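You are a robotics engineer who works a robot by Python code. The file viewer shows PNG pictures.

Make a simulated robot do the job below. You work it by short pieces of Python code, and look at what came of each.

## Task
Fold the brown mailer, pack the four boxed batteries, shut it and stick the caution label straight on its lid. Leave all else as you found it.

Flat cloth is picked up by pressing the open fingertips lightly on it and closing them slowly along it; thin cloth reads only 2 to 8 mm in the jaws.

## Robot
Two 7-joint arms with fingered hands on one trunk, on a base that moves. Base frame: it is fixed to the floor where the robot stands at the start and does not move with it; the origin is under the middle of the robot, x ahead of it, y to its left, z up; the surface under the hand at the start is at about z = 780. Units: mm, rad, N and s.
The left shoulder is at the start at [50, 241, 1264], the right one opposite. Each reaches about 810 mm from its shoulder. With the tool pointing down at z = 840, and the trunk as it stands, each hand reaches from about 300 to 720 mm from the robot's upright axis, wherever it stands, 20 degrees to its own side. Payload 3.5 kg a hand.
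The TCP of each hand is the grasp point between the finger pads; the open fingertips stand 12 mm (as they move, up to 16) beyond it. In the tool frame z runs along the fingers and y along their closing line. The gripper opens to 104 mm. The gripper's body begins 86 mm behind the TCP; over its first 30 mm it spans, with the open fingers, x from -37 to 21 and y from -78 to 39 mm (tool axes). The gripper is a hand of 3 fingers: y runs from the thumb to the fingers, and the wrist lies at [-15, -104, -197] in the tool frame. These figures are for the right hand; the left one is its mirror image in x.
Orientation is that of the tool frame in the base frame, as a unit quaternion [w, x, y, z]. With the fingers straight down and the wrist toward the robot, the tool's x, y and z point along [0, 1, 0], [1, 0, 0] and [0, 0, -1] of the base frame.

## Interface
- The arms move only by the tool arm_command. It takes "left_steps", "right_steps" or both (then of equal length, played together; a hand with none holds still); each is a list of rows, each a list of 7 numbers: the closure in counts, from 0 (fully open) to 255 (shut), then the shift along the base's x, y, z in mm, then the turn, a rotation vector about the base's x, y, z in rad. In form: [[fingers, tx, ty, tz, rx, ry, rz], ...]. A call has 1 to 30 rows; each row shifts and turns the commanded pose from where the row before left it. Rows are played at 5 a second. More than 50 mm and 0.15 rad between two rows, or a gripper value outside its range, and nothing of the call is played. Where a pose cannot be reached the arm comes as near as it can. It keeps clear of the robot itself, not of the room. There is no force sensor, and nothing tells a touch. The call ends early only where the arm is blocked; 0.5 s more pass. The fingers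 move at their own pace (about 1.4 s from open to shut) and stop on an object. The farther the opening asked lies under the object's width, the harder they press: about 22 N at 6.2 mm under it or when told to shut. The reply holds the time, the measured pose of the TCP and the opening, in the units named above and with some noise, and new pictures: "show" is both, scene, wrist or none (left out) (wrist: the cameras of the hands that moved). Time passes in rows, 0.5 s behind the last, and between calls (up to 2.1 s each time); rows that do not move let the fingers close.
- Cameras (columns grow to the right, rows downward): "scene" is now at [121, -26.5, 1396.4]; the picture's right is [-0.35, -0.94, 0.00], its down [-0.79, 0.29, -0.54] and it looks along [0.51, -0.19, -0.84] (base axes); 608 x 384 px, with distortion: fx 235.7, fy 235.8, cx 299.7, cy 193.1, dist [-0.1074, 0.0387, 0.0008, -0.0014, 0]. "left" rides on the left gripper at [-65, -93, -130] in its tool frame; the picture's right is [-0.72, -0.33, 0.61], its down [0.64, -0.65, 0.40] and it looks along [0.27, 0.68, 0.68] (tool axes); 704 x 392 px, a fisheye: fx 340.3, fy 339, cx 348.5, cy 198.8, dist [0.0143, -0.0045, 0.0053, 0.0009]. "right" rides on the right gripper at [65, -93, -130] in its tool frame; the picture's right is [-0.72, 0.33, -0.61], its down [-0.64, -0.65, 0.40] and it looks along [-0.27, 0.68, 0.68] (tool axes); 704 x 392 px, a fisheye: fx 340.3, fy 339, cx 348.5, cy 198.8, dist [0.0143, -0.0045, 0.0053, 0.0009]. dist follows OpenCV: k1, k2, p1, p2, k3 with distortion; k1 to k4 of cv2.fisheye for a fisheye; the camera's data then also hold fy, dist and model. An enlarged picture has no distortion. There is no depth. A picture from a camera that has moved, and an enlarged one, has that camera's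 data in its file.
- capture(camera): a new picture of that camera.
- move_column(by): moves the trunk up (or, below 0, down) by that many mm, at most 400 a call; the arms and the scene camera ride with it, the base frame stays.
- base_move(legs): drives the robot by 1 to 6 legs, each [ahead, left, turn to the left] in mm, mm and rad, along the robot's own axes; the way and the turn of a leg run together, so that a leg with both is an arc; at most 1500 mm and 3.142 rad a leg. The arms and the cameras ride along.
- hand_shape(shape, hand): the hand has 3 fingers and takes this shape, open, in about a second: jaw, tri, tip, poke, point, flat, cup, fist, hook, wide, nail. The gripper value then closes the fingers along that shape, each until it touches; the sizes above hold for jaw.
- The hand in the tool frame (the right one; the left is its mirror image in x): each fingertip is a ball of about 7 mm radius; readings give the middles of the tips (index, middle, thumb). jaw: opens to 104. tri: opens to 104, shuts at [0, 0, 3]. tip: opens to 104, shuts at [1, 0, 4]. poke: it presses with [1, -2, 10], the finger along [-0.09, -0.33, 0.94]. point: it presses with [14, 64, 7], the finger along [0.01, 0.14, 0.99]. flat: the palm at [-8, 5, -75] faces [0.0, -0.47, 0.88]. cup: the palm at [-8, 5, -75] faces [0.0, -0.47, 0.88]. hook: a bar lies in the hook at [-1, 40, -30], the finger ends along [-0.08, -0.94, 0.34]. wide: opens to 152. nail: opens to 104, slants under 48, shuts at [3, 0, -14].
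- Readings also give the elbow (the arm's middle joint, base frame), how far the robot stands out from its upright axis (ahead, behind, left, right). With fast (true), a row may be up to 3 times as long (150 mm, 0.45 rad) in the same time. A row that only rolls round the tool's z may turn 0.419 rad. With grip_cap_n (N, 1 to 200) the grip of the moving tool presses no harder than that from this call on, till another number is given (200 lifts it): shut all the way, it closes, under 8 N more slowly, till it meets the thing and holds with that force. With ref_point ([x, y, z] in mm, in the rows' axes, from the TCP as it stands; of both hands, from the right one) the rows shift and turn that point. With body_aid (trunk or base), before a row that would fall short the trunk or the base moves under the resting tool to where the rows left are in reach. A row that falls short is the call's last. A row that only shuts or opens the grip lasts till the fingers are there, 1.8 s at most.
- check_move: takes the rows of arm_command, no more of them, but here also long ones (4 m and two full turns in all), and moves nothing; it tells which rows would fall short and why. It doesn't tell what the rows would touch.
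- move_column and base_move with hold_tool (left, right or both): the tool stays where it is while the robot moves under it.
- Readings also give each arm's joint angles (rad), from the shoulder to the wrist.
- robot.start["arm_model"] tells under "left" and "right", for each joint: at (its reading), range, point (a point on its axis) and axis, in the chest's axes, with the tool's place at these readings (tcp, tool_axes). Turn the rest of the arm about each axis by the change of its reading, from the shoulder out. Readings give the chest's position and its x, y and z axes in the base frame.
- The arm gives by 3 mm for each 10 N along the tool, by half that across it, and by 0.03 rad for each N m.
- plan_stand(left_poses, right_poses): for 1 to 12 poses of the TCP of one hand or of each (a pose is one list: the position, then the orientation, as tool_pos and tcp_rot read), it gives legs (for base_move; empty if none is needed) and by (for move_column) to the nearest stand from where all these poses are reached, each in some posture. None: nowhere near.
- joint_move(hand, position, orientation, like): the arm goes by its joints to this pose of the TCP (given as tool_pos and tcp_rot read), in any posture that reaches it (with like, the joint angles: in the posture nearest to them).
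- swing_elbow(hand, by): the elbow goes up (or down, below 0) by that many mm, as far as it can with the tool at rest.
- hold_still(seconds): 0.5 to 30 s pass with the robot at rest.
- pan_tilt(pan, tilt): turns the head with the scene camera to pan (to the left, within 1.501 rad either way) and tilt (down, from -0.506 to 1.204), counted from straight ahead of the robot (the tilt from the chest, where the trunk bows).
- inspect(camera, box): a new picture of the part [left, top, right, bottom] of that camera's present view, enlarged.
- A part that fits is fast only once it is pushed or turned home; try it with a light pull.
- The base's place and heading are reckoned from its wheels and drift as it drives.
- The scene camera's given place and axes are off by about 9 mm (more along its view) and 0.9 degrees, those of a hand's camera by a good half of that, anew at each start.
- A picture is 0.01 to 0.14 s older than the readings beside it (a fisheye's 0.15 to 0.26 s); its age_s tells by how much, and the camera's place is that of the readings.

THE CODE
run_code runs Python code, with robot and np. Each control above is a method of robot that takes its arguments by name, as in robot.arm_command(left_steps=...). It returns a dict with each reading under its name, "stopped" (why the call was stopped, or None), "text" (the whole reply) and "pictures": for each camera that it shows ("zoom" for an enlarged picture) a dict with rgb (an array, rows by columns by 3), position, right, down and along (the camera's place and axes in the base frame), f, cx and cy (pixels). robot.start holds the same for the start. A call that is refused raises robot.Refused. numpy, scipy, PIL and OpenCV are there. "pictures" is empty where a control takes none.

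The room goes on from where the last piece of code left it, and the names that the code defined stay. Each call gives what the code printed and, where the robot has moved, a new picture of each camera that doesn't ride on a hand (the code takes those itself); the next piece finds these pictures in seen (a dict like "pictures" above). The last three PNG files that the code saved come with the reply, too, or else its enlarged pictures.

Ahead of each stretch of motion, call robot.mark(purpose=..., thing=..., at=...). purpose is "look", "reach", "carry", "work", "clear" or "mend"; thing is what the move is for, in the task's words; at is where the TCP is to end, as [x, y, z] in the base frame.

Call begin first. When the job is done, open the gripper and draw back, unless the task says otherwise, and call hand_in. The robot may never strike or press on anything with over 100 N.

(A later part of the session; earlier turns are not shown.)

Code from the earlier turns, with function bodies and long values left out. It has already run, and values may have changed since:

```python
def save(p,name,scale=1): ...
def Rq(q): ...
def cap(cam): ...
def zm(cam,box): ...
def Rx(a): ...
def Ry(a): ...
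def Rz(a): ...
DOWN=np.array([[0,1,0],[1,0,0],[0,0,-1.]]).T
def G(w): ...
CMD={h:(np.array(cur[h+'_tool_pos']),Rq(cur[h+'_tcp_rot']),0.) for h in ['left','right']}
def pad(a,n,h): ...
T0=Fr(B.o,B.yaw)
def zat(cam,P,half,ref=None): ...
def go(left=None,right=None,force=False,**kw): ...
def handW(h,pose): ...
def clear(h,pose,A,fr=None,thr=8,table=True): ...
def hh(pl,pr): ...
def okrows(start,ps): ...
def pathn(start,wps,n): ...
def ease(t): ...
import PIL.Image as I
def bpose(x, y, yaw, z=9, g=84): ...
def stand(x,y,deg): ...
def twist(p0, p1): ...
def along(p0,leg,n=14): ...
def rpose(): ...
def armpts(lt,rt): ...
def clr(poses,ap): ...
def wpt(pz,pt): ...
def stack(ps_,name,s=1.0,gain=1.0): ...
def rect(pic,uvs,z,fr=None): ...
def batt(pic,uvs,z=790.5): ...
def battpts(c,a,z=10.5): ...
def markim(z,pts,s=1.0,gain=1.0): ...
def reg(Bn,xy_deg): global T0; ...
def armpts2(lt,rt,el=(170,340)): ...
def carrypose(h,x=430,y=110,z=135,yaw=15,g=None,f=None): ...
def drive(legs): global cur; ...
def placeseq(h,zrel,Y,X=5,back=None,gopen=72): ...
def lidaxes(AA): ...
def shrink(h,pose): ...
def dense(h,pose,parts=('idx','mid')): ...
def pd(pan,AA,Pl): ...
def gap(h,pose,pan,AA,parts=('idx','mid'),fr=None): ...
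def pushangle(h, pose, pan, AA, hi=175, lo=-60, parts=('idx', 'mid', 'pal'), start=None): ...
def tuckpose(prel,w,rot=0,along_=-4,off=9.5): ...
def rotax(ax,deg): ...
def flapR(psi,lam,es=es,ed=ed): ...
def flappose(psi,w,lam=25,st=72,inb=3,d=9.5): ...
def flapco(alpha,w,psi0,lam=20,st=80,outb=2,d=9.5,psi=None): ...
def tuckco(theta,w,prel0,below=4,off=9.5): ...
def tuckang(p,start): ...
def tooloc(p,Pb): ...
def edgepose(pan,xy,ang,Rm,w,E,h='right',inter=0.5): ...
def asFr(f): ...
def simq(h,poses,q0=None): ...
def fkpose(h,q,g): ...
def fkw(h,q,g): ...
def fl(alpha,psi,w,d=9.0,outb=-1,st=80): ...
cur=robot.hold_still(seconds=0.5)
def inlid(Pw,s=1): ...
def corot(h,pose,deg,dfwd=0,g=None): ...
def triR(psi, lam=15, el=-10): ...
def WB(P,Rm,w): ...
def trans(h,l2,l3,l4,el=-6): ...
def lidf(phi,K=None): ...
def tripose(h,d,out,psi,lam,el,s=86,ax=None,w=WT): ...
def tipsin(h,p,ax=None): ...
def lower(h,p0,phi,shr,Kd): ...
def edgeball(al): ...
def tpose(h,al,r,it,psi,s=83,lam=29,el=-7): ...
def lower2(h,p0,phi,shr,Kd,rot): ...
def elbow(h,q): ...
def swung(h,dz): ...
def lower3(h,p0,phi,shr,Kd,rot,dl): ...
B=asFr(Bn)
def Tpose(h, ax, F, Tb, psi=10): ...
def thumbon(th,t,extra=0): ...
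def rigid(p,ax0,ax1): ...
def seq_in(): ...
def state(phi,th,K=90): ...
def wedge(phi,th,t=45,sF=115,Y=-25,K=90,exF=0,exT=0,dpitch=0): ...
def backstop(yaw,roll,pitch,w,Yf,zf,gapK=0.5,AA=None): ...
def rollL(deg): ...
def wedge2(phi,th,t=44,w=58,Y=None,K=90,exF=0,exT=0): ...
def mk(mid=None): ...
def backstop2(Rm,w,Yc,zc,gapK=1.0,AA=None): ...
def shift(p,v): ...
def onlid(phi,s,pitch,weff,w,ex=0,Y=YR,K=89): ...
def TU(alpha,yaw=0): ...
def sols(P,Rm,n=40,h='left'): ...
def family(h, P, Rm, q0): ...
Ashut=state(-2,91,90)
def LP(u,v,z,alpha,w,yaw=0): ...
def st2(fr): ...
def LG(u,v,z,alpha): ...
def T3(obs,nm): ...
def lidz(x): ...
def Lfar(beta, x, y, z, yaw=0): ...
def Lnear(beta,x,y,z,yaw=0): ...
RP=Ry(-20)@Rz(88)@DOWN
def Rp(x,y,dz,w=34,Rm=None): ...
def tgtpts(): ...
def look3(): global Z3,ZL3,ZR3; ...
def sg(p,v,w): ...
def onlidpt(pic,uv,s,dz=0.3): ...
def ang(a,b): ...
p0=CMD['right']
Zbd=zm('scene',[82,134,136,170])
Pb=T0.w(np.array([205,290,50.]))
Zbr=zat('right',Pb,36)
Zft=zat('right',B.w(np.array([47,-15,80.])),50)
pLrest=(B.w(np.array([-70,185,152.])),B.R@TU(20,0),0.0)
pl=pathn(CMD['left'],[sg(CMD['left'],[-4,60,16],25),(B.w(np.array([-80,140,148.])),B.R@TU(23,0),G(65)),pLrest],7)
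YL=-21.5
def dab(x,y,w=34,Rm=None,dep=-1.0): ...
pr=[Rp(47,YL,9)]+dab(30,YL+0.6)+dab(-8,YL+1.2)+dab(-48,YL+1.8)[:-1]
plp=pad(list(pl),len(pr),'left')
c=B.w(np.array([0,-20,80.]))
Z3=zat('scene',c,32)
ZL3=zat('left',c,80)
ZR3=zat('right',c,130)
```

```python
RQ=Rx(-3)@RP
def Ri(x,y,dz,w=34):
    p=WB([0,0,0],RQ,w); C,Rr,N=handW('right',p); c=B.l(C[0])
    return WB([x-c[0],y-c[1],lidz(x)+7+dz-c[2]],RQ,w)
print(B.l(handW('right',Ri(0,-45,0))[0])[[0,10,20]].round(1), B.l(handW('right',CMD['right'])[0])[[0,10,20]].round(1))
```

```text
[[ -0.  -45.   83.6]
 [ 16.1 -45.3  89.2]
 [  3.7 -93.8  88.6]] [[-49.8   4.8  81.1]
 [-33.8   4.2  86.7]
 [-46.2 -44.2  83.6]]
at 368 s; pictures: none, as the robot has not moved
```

```python
def dabi(x,y,dep=-2.0): return [Ri(x,y,9),Ri(x,y,2.5),Ri(x,y,dep),Ri(x,y,dep),Ri(x,y,dep)]
def up(p,dz=10): return shift(p,[0,0,dz])
pr=[up(CMD['right'])]
p1=[Ri(-48,-22,11)]+dabi(-47,-44.5); p1+= [up(p1[-1],11)]+dabi(-8,-45.5); p1+=[up(p1[-1],11)]+dabi(30,-46.5)
pr+=p1; print(len(pr),okrows(CMD['right'],pr))
robot.mark(purpose='work',thing='caution label, pressed onto the lid',at=[float(x) for x in pr[-1][0]])
go(None,pr,quiet=True); st2(B)
p2=[up(CMD['right'],11)]+dabi(30,-22); p2+=[up(p2[-1],11)]+dabi(-8,-21); p2+=[up(p2[-1],11)]+dabi(-47,-20)
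robot.mark(purpose='work',thing='caution label, pressed onto the lid',at=[float(x) for x in p2[-1][0]])
go(None,p2,quiet=True); st2(B)
c=B.w(np.array([0,-20,80.])); Z3=zat('scene',c,32); ZL3=zat('left',c,60); ZR3=zat('right',c,130)
I.fromarray(markim(Z3,tgtpts(),2.2)).save('a.png'); I.fromarray(markim(ZL3,tgtpts(),1.6)).save('b.png'); I.fromarray(markim(ZR3,tgtpts(),1.6)).save('c.png')
```

```text
19 True
left [-69.  185.5 152.5] err [1.  0.5 0.5] rot [-0.1  0.1 -0.1] open 101.3 [ 1.48  1.32 -1.73  2.36  0.7  -1.12 -1.87]
   tips [[-86.3, 191.1, 98.5], [-85.6, 174.6, 95.9], [-47.1, 185.7, 208.4]]
right [ 32.8 -68.3  93.6] err [-0.8  2.   4.6] rot [ 0.6 -0.3  0.1] open 33.0 [ 1.6   0.16 -1.86  1.25  1.55 -0.55 -0.54]
   tips [[29.1, -44.8, 86.6], [45.3, -44.9, 93.3], [32.8, -93.5, 92.2]]
left [-68.9 185.5 152.5] err [1.1 0.5 0.5] rot [-0.1  0.1 -0.1] open 101.3 [ 1.49  1.32 -1.73  2.37  0.7  -1.12 -1.87]
   tips [[-86.2, 191.1, 98.5], [-85.5, 174.6, 95.9], [-47.0, 185.7, 208.4]]
right [-45.3 -41.4  91.8] err [-1.9  2.4  5.1] rot [ 0.7 -0.2 -0.1] open 33.1 [ 1.65  0.17 -1.92  1.57  1.1  -0.58  0.04]
   tips [[-49.0, -17.9, 84.8], [-32.7, -18.1, 91.5], [-45.4, -66.6, 90.4]]
at 376 s; pictures: scene, a.png, b.png, c.png
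```

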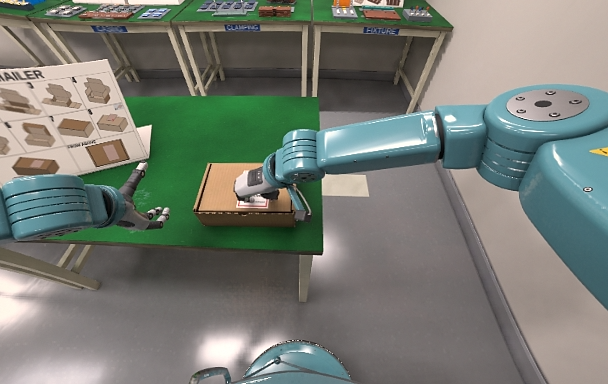

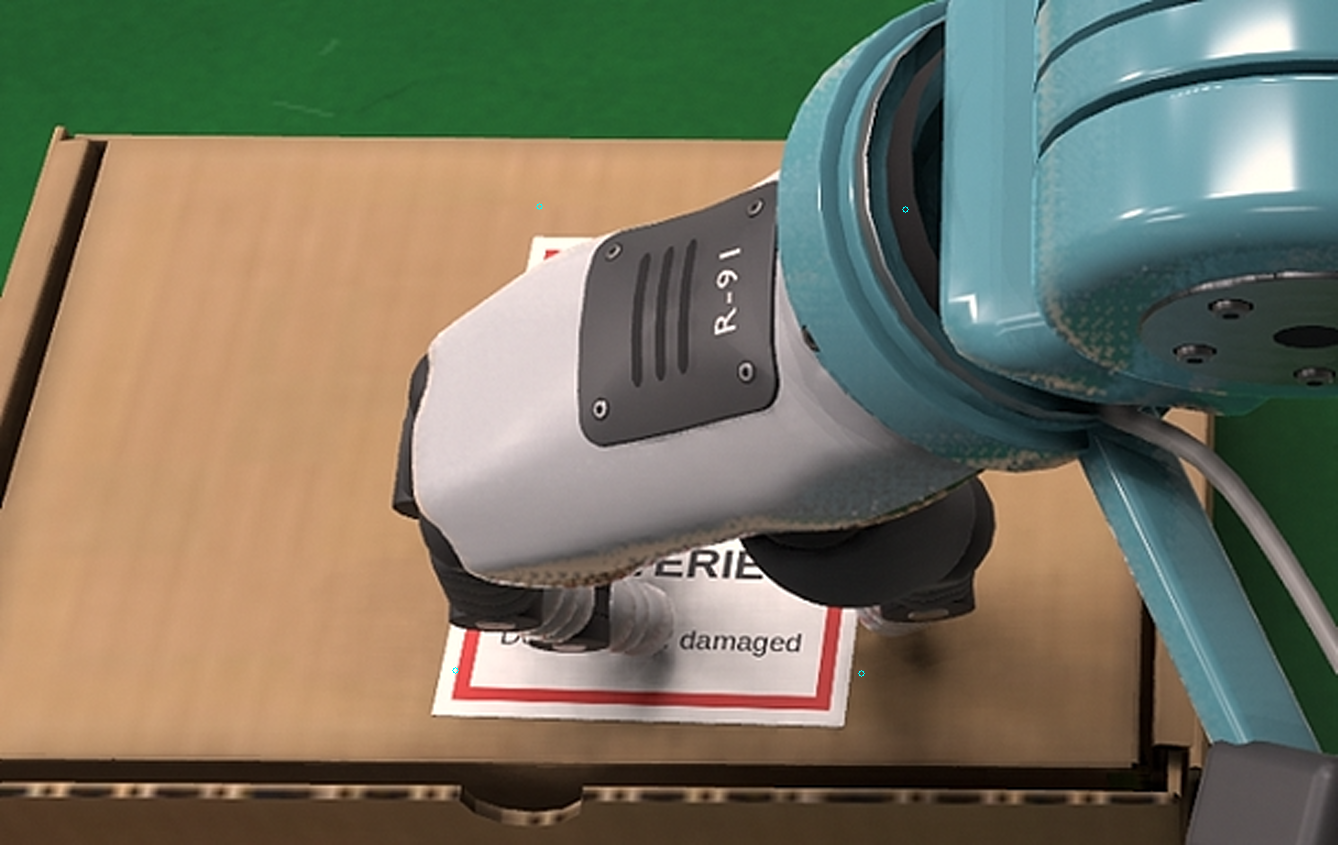

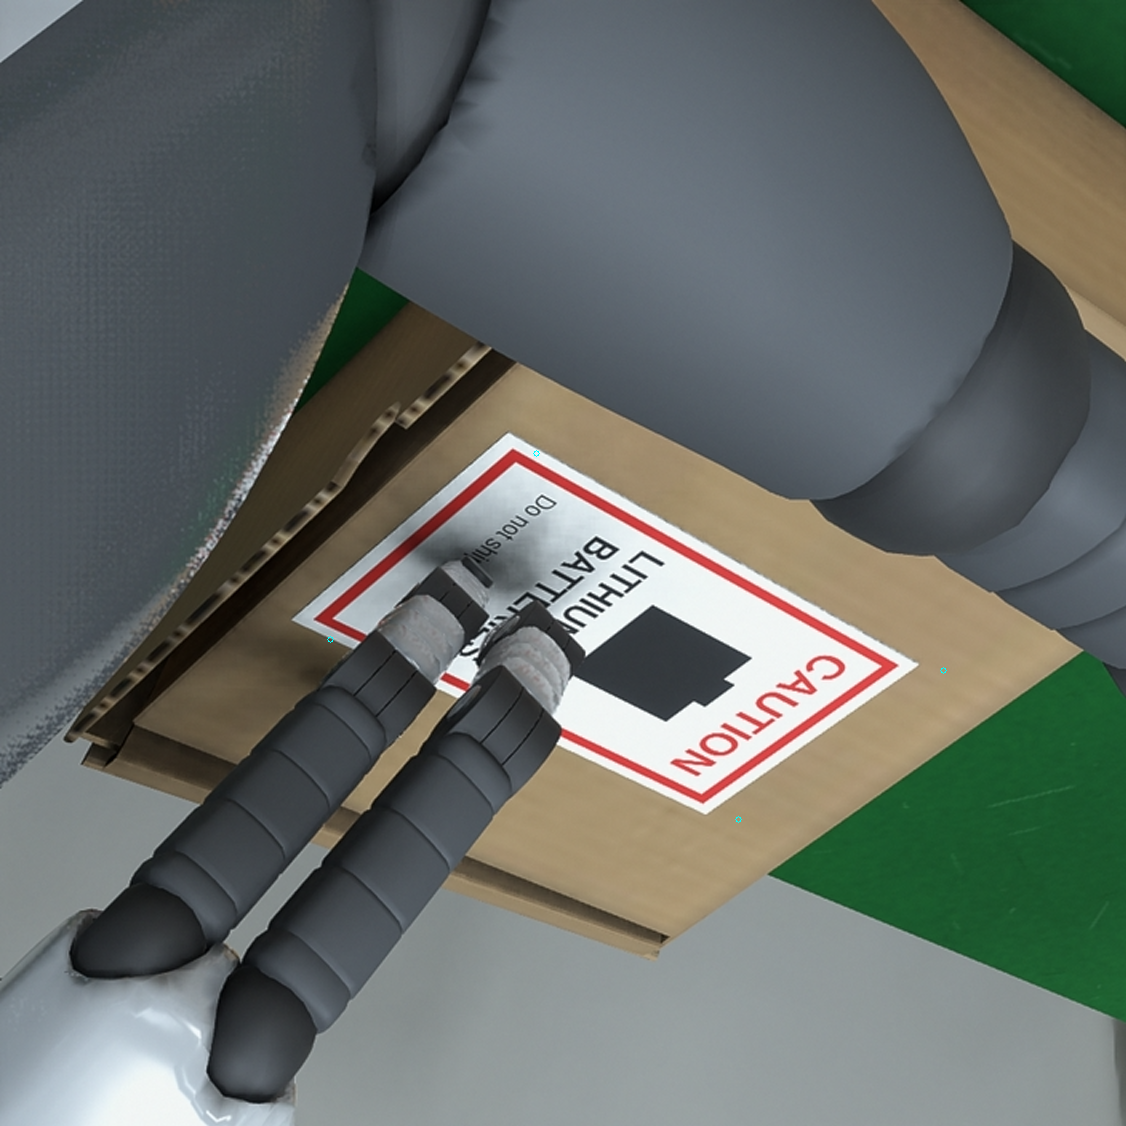

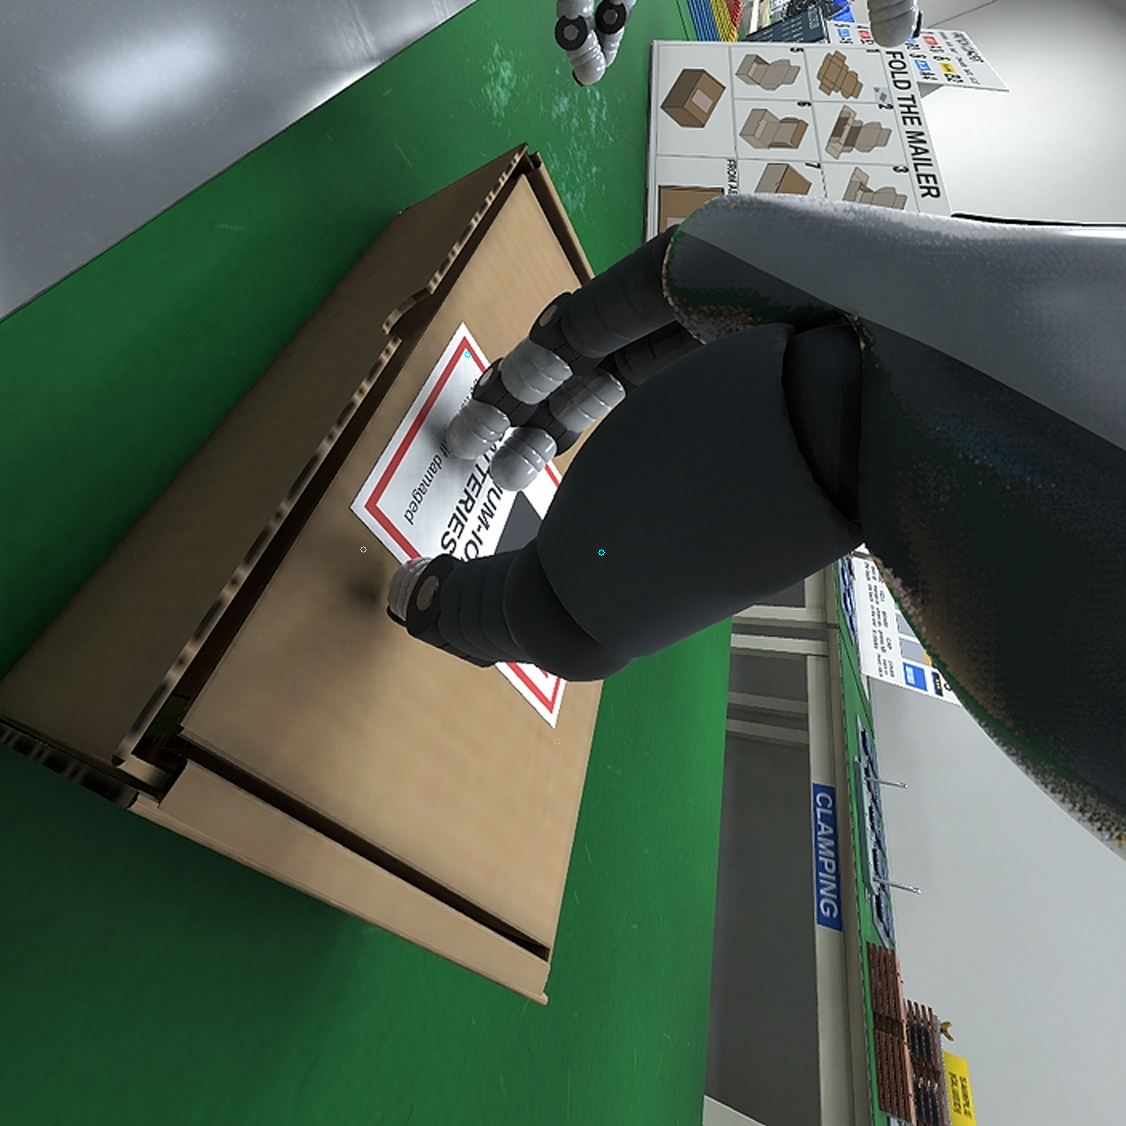

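```python
Zprev,ZLprev=Z3,ZL3
RQ=Rx(-1)@Ry(-14)@Rz(88)@DOWN
pr=[up(CMD['right'],14),Ri(-47,-21,20,70),Ri(-47,-21,14,104),Ri(-47,-21,9,104),Ri(-47,-21,4,104)]
pr[1]=(pr[1][0],pr[1][1],0.0)
print(B.l(handW('right',pr[-1])[0])[[0,10,20]].round(1),[clear('right',p,Ashut,B,thr=7) for p in pr[2:]],okrows(CMD['right'],pr))
pr+=[Ri(-47,-21,0.5,104),Ri(-47,-21,-1.8,104),Ri(-47,-21,-1.8,104)]
robot.mark(purpose='work',thing='caution label, checked with a light pull',at=[float(x) for x in pr[-1][0]])
go(None,pr,quiet=True); st2(B)
def look4():
    global Z3,ZL3,ZR3
    c=B.w(np.array([0,-20,80.])); Z3=zm('scene',[198,152,300,216]); ZL3=zat('left',c,60); ZR3=zat('right',B.w(np.array([-45,-21,80.])),60)
    save(Z3,'a.png',2.2); save(ZL3,'b.png',1.6); save(ZR3,'c.png',1.6)
look4()
```

```text
[[ -47.   -21.    86.2]
 [ -30.3  -21.5   89.4]
 [ -45.5 -140.1   89.7]] [[], [], ['lid-:idx0 4']] True
left [-68.7 185.4 152.7] err [1.3 0.4 0.7] rot [-0.1  0.1 -0.1] open 101.3 [ 1.49  1.32 -1.73  2.37  0.7  -1.12 -1.87]
   tips [[-85.9, 190.9, 98.7], [-85.2, 174.4, 96.1], [-46.8, 185.6, 208.6]]
right [-44.2 -79.2  86.6] err [-0.3  0.9  1.3] rot [ 0.3 -0.2  0.2] open 98.3 [ 1.66  0.28 -1.95  1.59  1.37 -0.51 -0.18]
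   tips [[-47.6, -19.1, 82.6], [-30.9, -20.6, 85.1], [-45.8, -137.3, 84.7]]
at 378 s; pictures: scene, a.png, b.png, c.png
```

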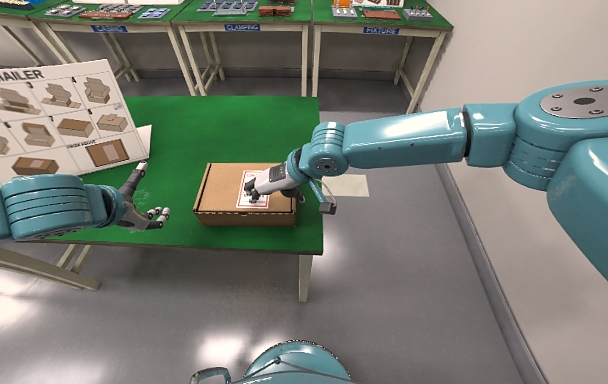

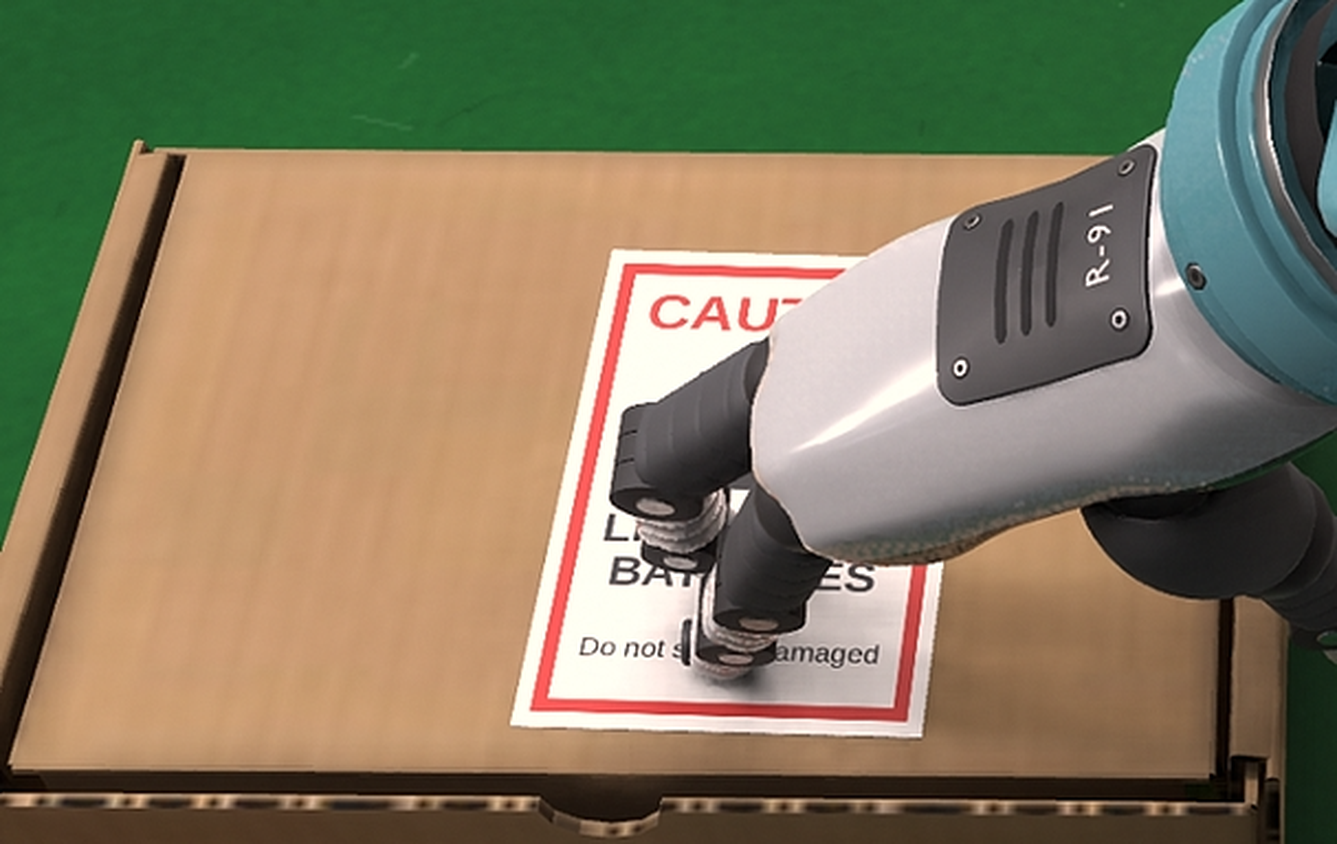

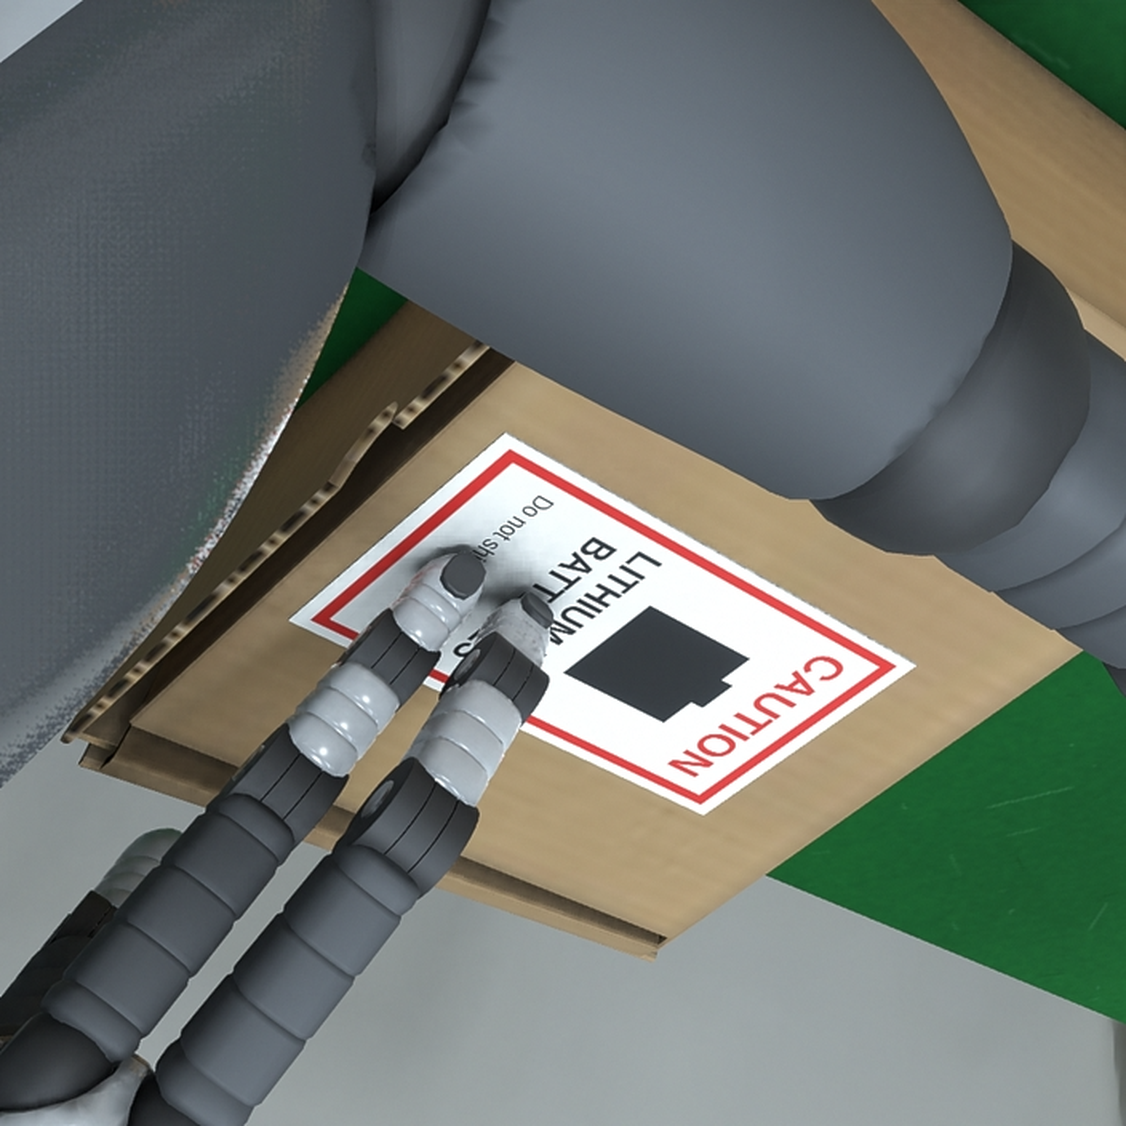

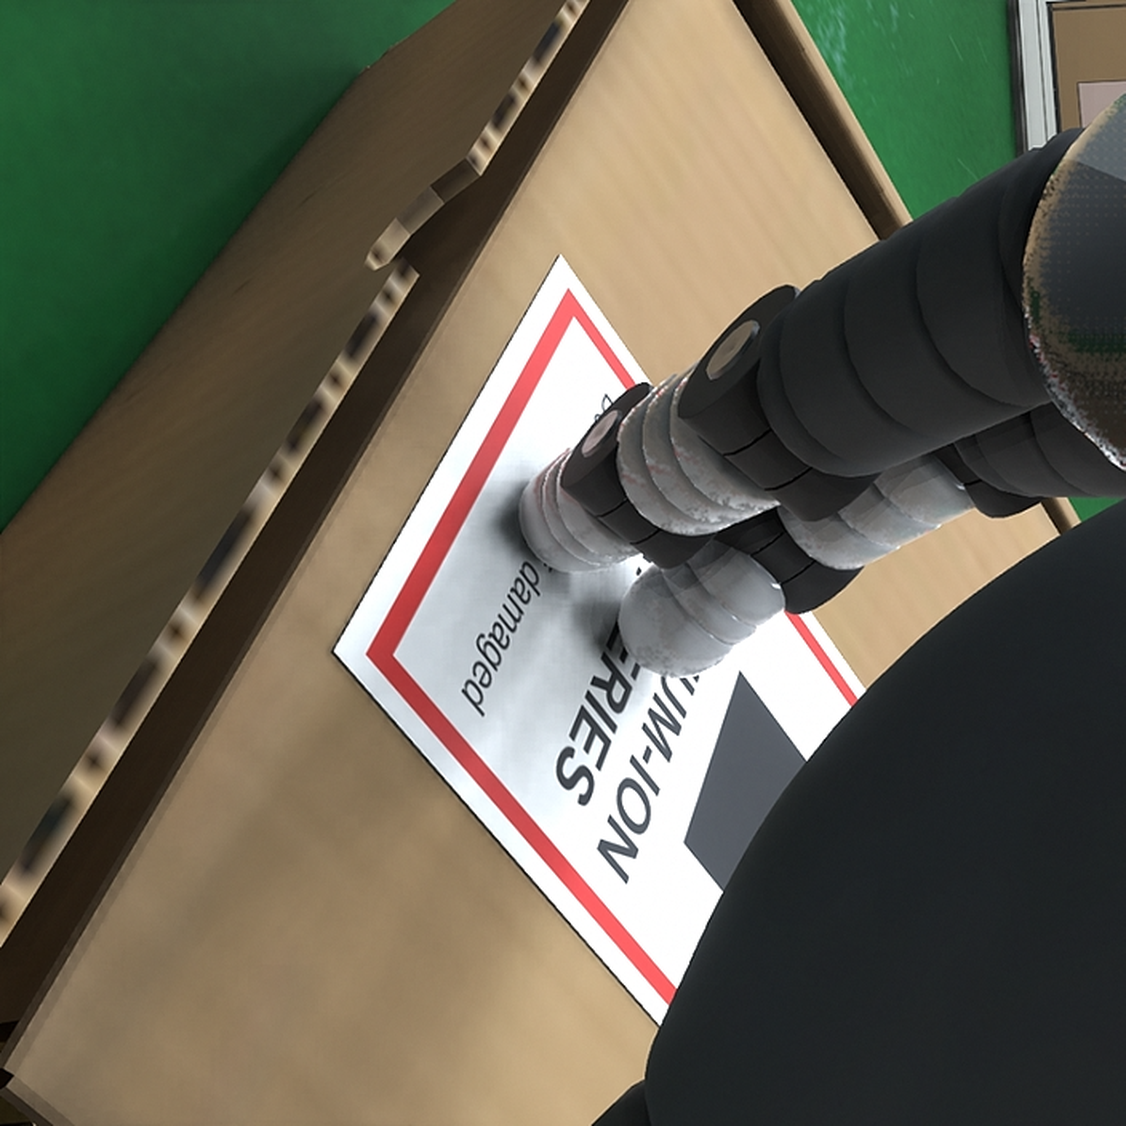

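```python
Zprev,ZLprev=Z3,ZL3
p0=CMD['right']
pr=[shift(p0,[1,0,-1.0]),shift(p0,[4.5,0,-1.0]),shift(p0,[8,0,-0.9])]
robot.mark(purpose='work',thing='caution label, checked with a light pull',at=[float(x) for x in pr[-1][0]])
go(None,pr,quiet=True); st2(B)
look4()
```

```text
left [-68.9 185.3 152.6] err [1.1 0.3 0.6] rot [-0.1  0.1 -0.1] open 101.3 [ 1.49  1.32 -1.73  2.37  0.7  -1.12 -1.87]
   tips [[-86.1, 190.9, 98.6], [-85.4, 174.4, 96.0], [-47.0, 185.5, 208.5]]
right [-38.2 -78.9  86. ] err [-2.2  1.2  1.6] rot [ 0.7 -0.2  0.4] open 97.6 [ 1.65  0.27 -1.94  1.56  1.42 -0.5  -0.25]
   tips [[-41.8, -20.7, 81.0], [-25.5, -19.6, 85.7], [-39.5, -137.0, 83.7]]
at 379 s; pictures: scene, a.png, b.png, c.png
```

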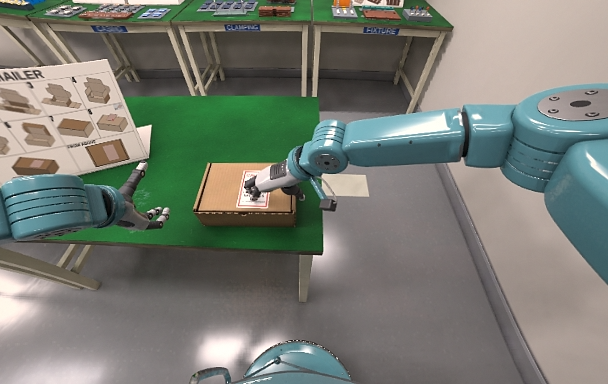

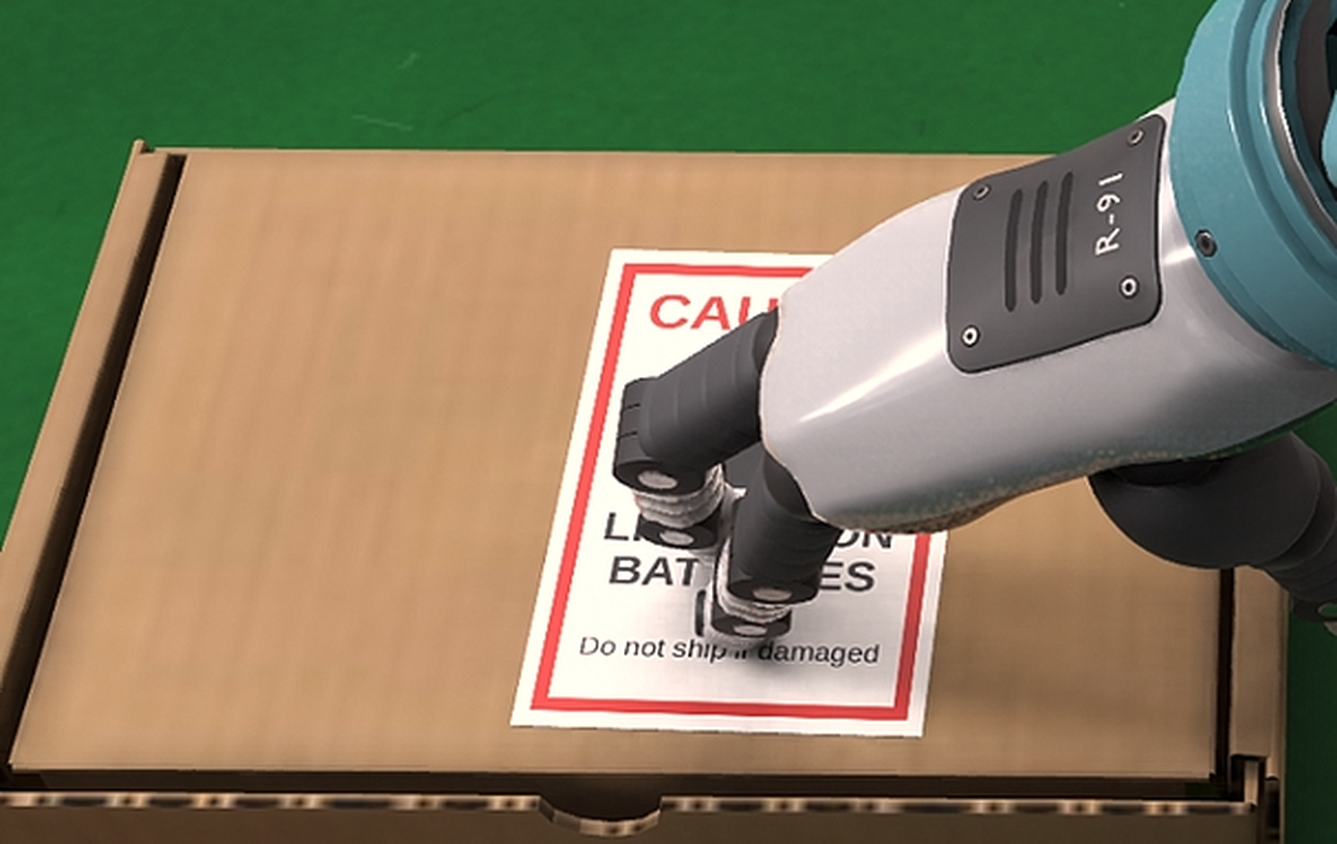

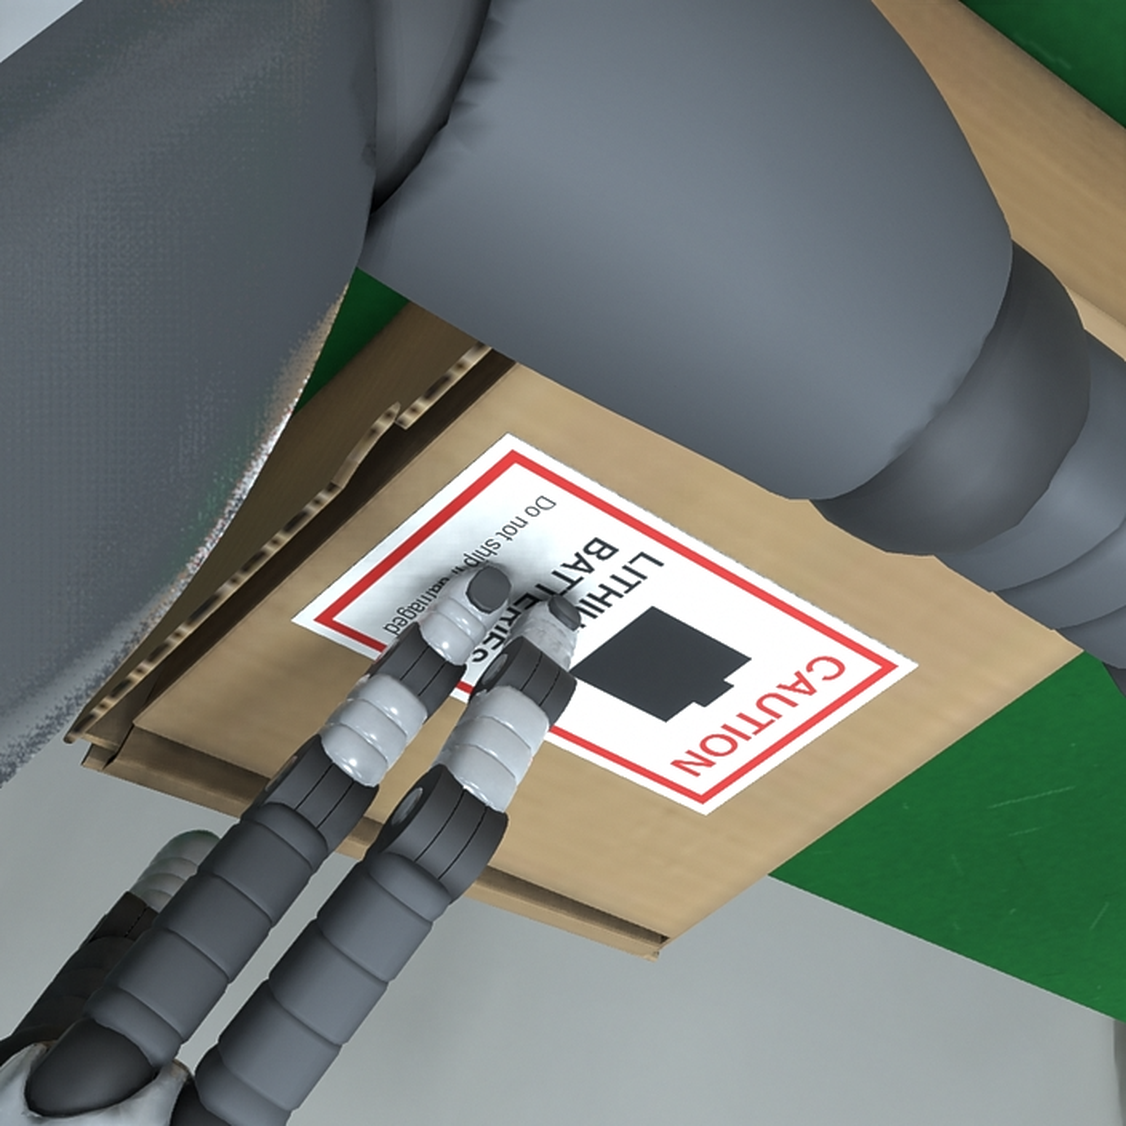

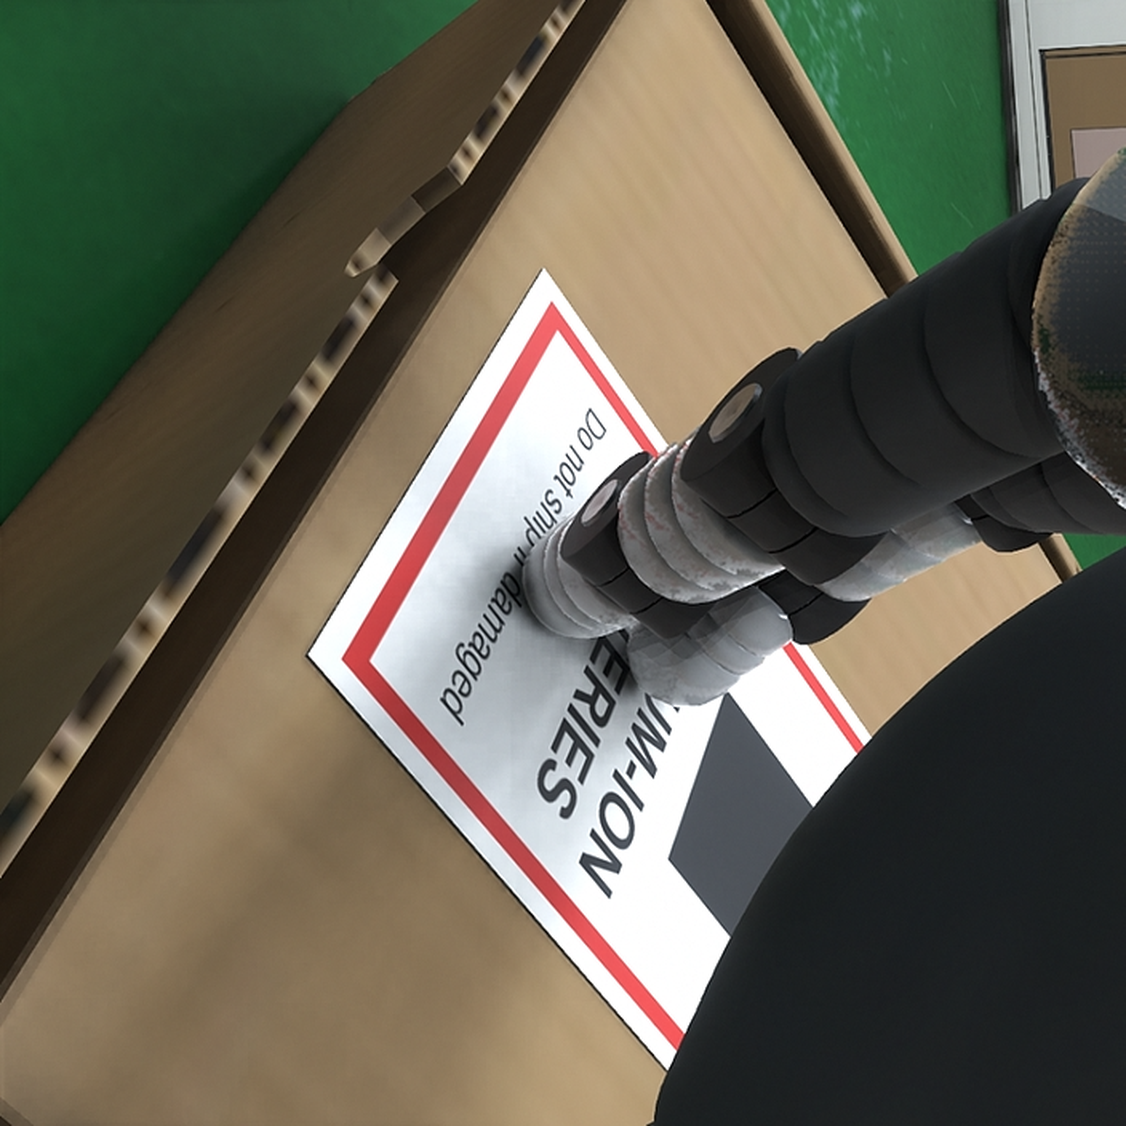

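```python
def yc(x): return -19.7-(x+65)*2.5/114
def rub(x0,x1,dy,dep=-3.8,n=5): return [Ri(x,yc(x)+dy,dep,104) for x in np.linspace(x0,x1,n+1)[1:]]
pr=rub(-39,38,0)
print([clear('right',p,Ashut,B,thr=5) for p in pr[::2]])
robot.mark(purpose='work',thing='caution label, rubbed down',at=[float(x) for x in pr[-1][0]])
go(None,pr,quiet=True); st2(B)
look4()
```

```text
[['lid-:idx0 -4'], ['lid-:idx0 -4'], ['lid-:idx0 -4']]
left [-68.8 185.3 152.4] err [1.2 0.3 0.4] rot [-0.1  0.1 -0.1] open 101.3 [ 1.48  1.32 -1.73  2.36  0.7  -1.12 -1.87]
   tips [[-86.0, 190.9, 98.4], [-85.3, 174.4, 95.8], [-46.9, 185.5, 208.3]]
right [ 38.7 -78.8  87.9] err [-2.4  2.2  2. ] rot [ 0.7 -0.2  0.4] open 98.0 [ 1.54  0.16 -1.77  1.12  1.78 -0.64 -0.8 ]
   tips [[35.8, -19.7, 84.4], [51.7, -20.1, 87.2], [37.4, -137.0, 85.6]]
at 380 s; pictures: scene, a.png, b.png, c.png
```

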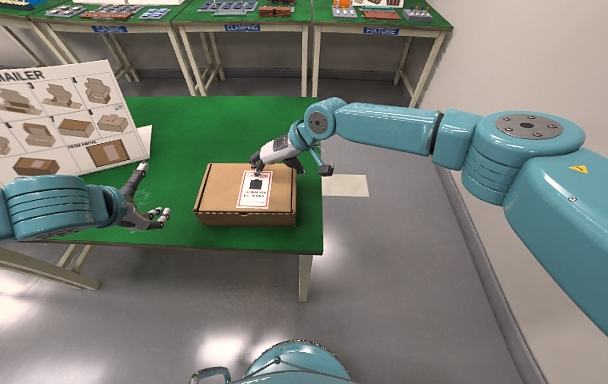

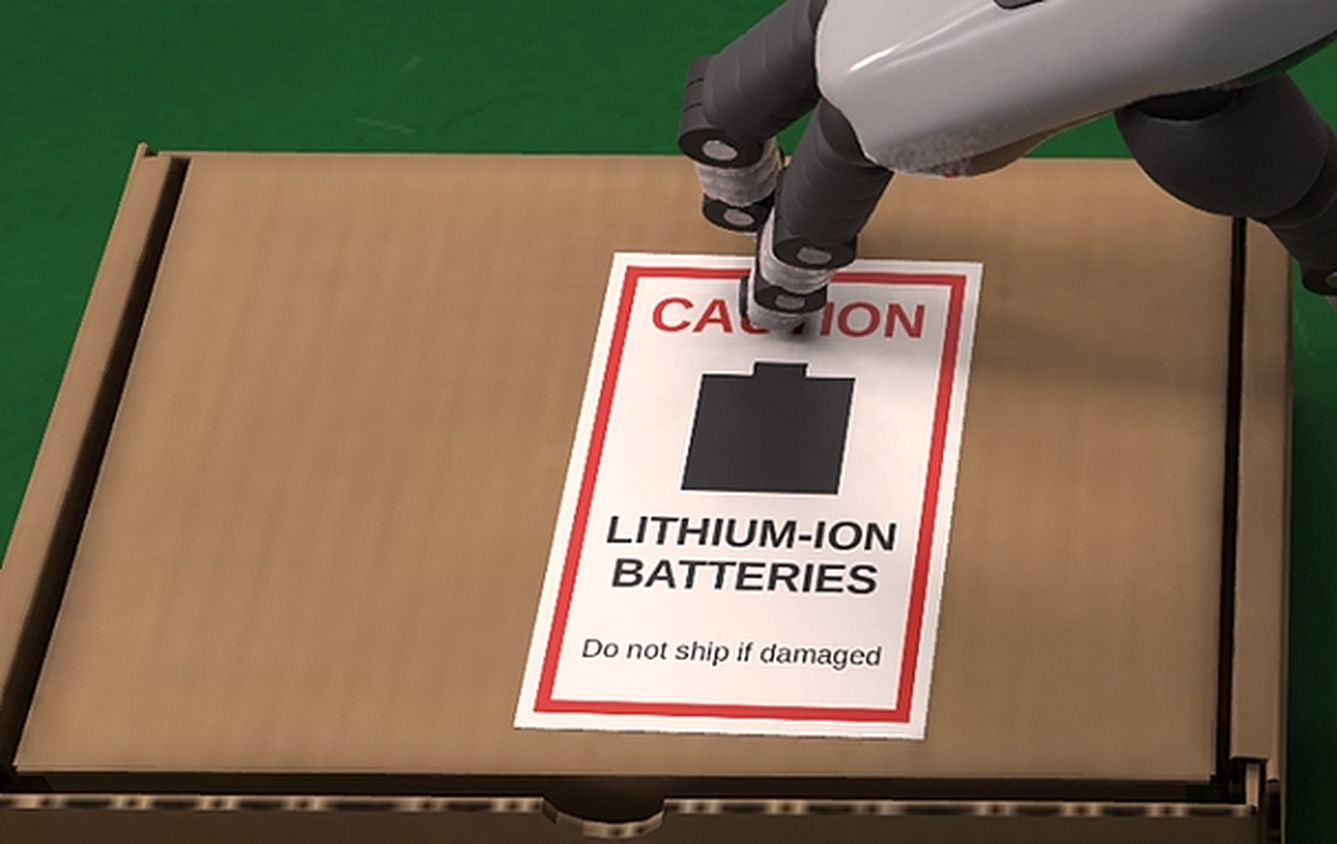

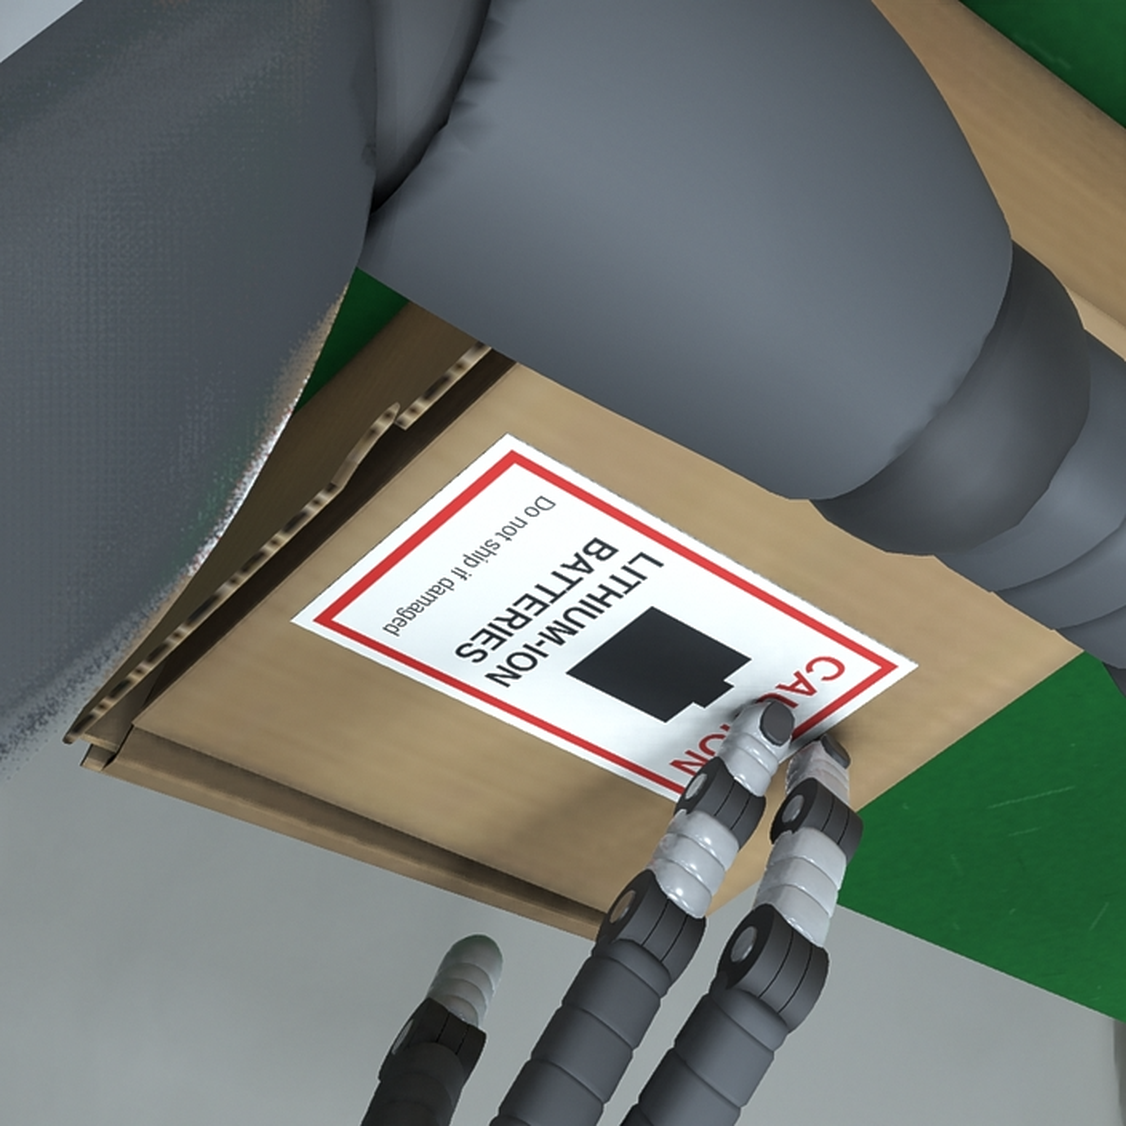

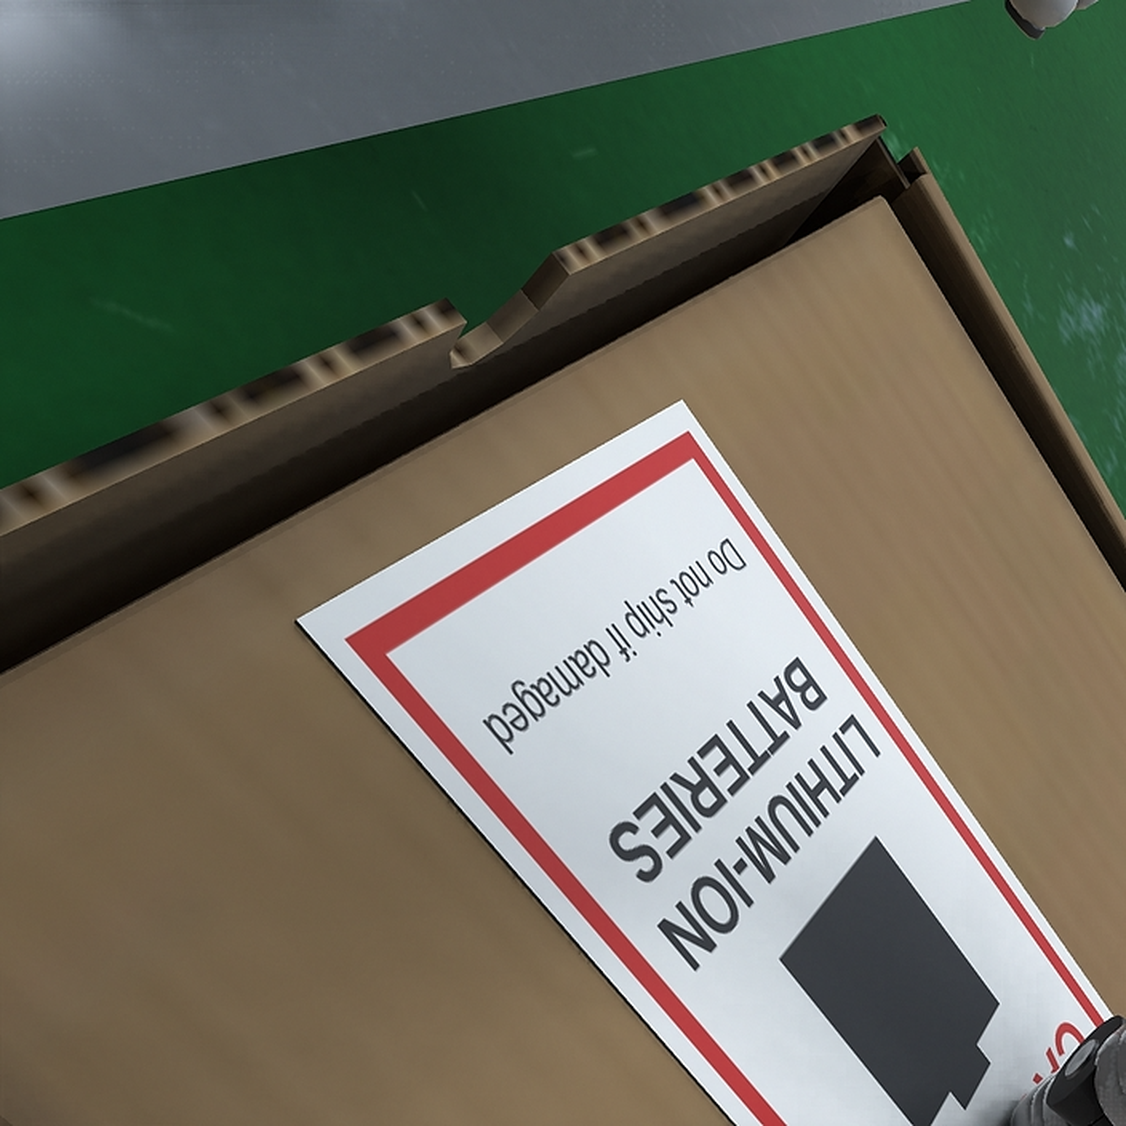

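```python
RQ=Rx(-5.5)@Ry(-14)@Rz(88)@DOWN
pr=[Ri(38,yc(38)+3,-3.6,104),Ri(38,yc(38)+14,-3.6,104),Ri(36,yc(36)+25,-3.6,104)]+rub(36,-54,25,-3.6)+[Ri(-56,yc(-56)+9,-3.6,104),Ri(-56,yc(-56)-9,-3.6,104),Ri(-54,yc(-54)-25,-3.6,104)]+rub(-54,38,-25,-3.6)
print(set(tuple(c for c in clear('right',p,Ashut,B,thr=4) if 'idx' not in c) for p in pr),okrows(CMD['right'],pr))
robot.mark(purpose='work',thing='caution label, rubbed down',at=[float(x) for x in pr[-1][0]])
go(None,pr,quiet=True); st2(B)
look4()
```

```text
{(), ('tR-:thb0 3', 'iR-:thb0 3'), ('tR-:thb0 4', 'iR-:thb0 4')} True
left [-69.  185.3 152.7] err [1.  0.3 0.7] rot [-0.1  0.1 -0.1] open 101.3 [ 1.48  1.32 -1.73  2.36  0.7  -1.12 -1.87]
   tips [[-86.2, 190.9, 98.7], [-85.5, 174.4, 96.1], [-47.1, 185.5, 208.6]]
right [  40.1 -103.1   93.9] err [-1.   2.4  3.2] rot [ 0.6 -0.   0.6] open 97.3 [ 1.6   0.18 -1.83  1.15  1.79 -0.69 -0.77]
   tips [[35.7, -47.2, 84.6], [53.0, -44.6, 88.4], [38.9, -161.2, 96.3]]
at 384 s; pictures: scene, a.png, b.png, c.png
```

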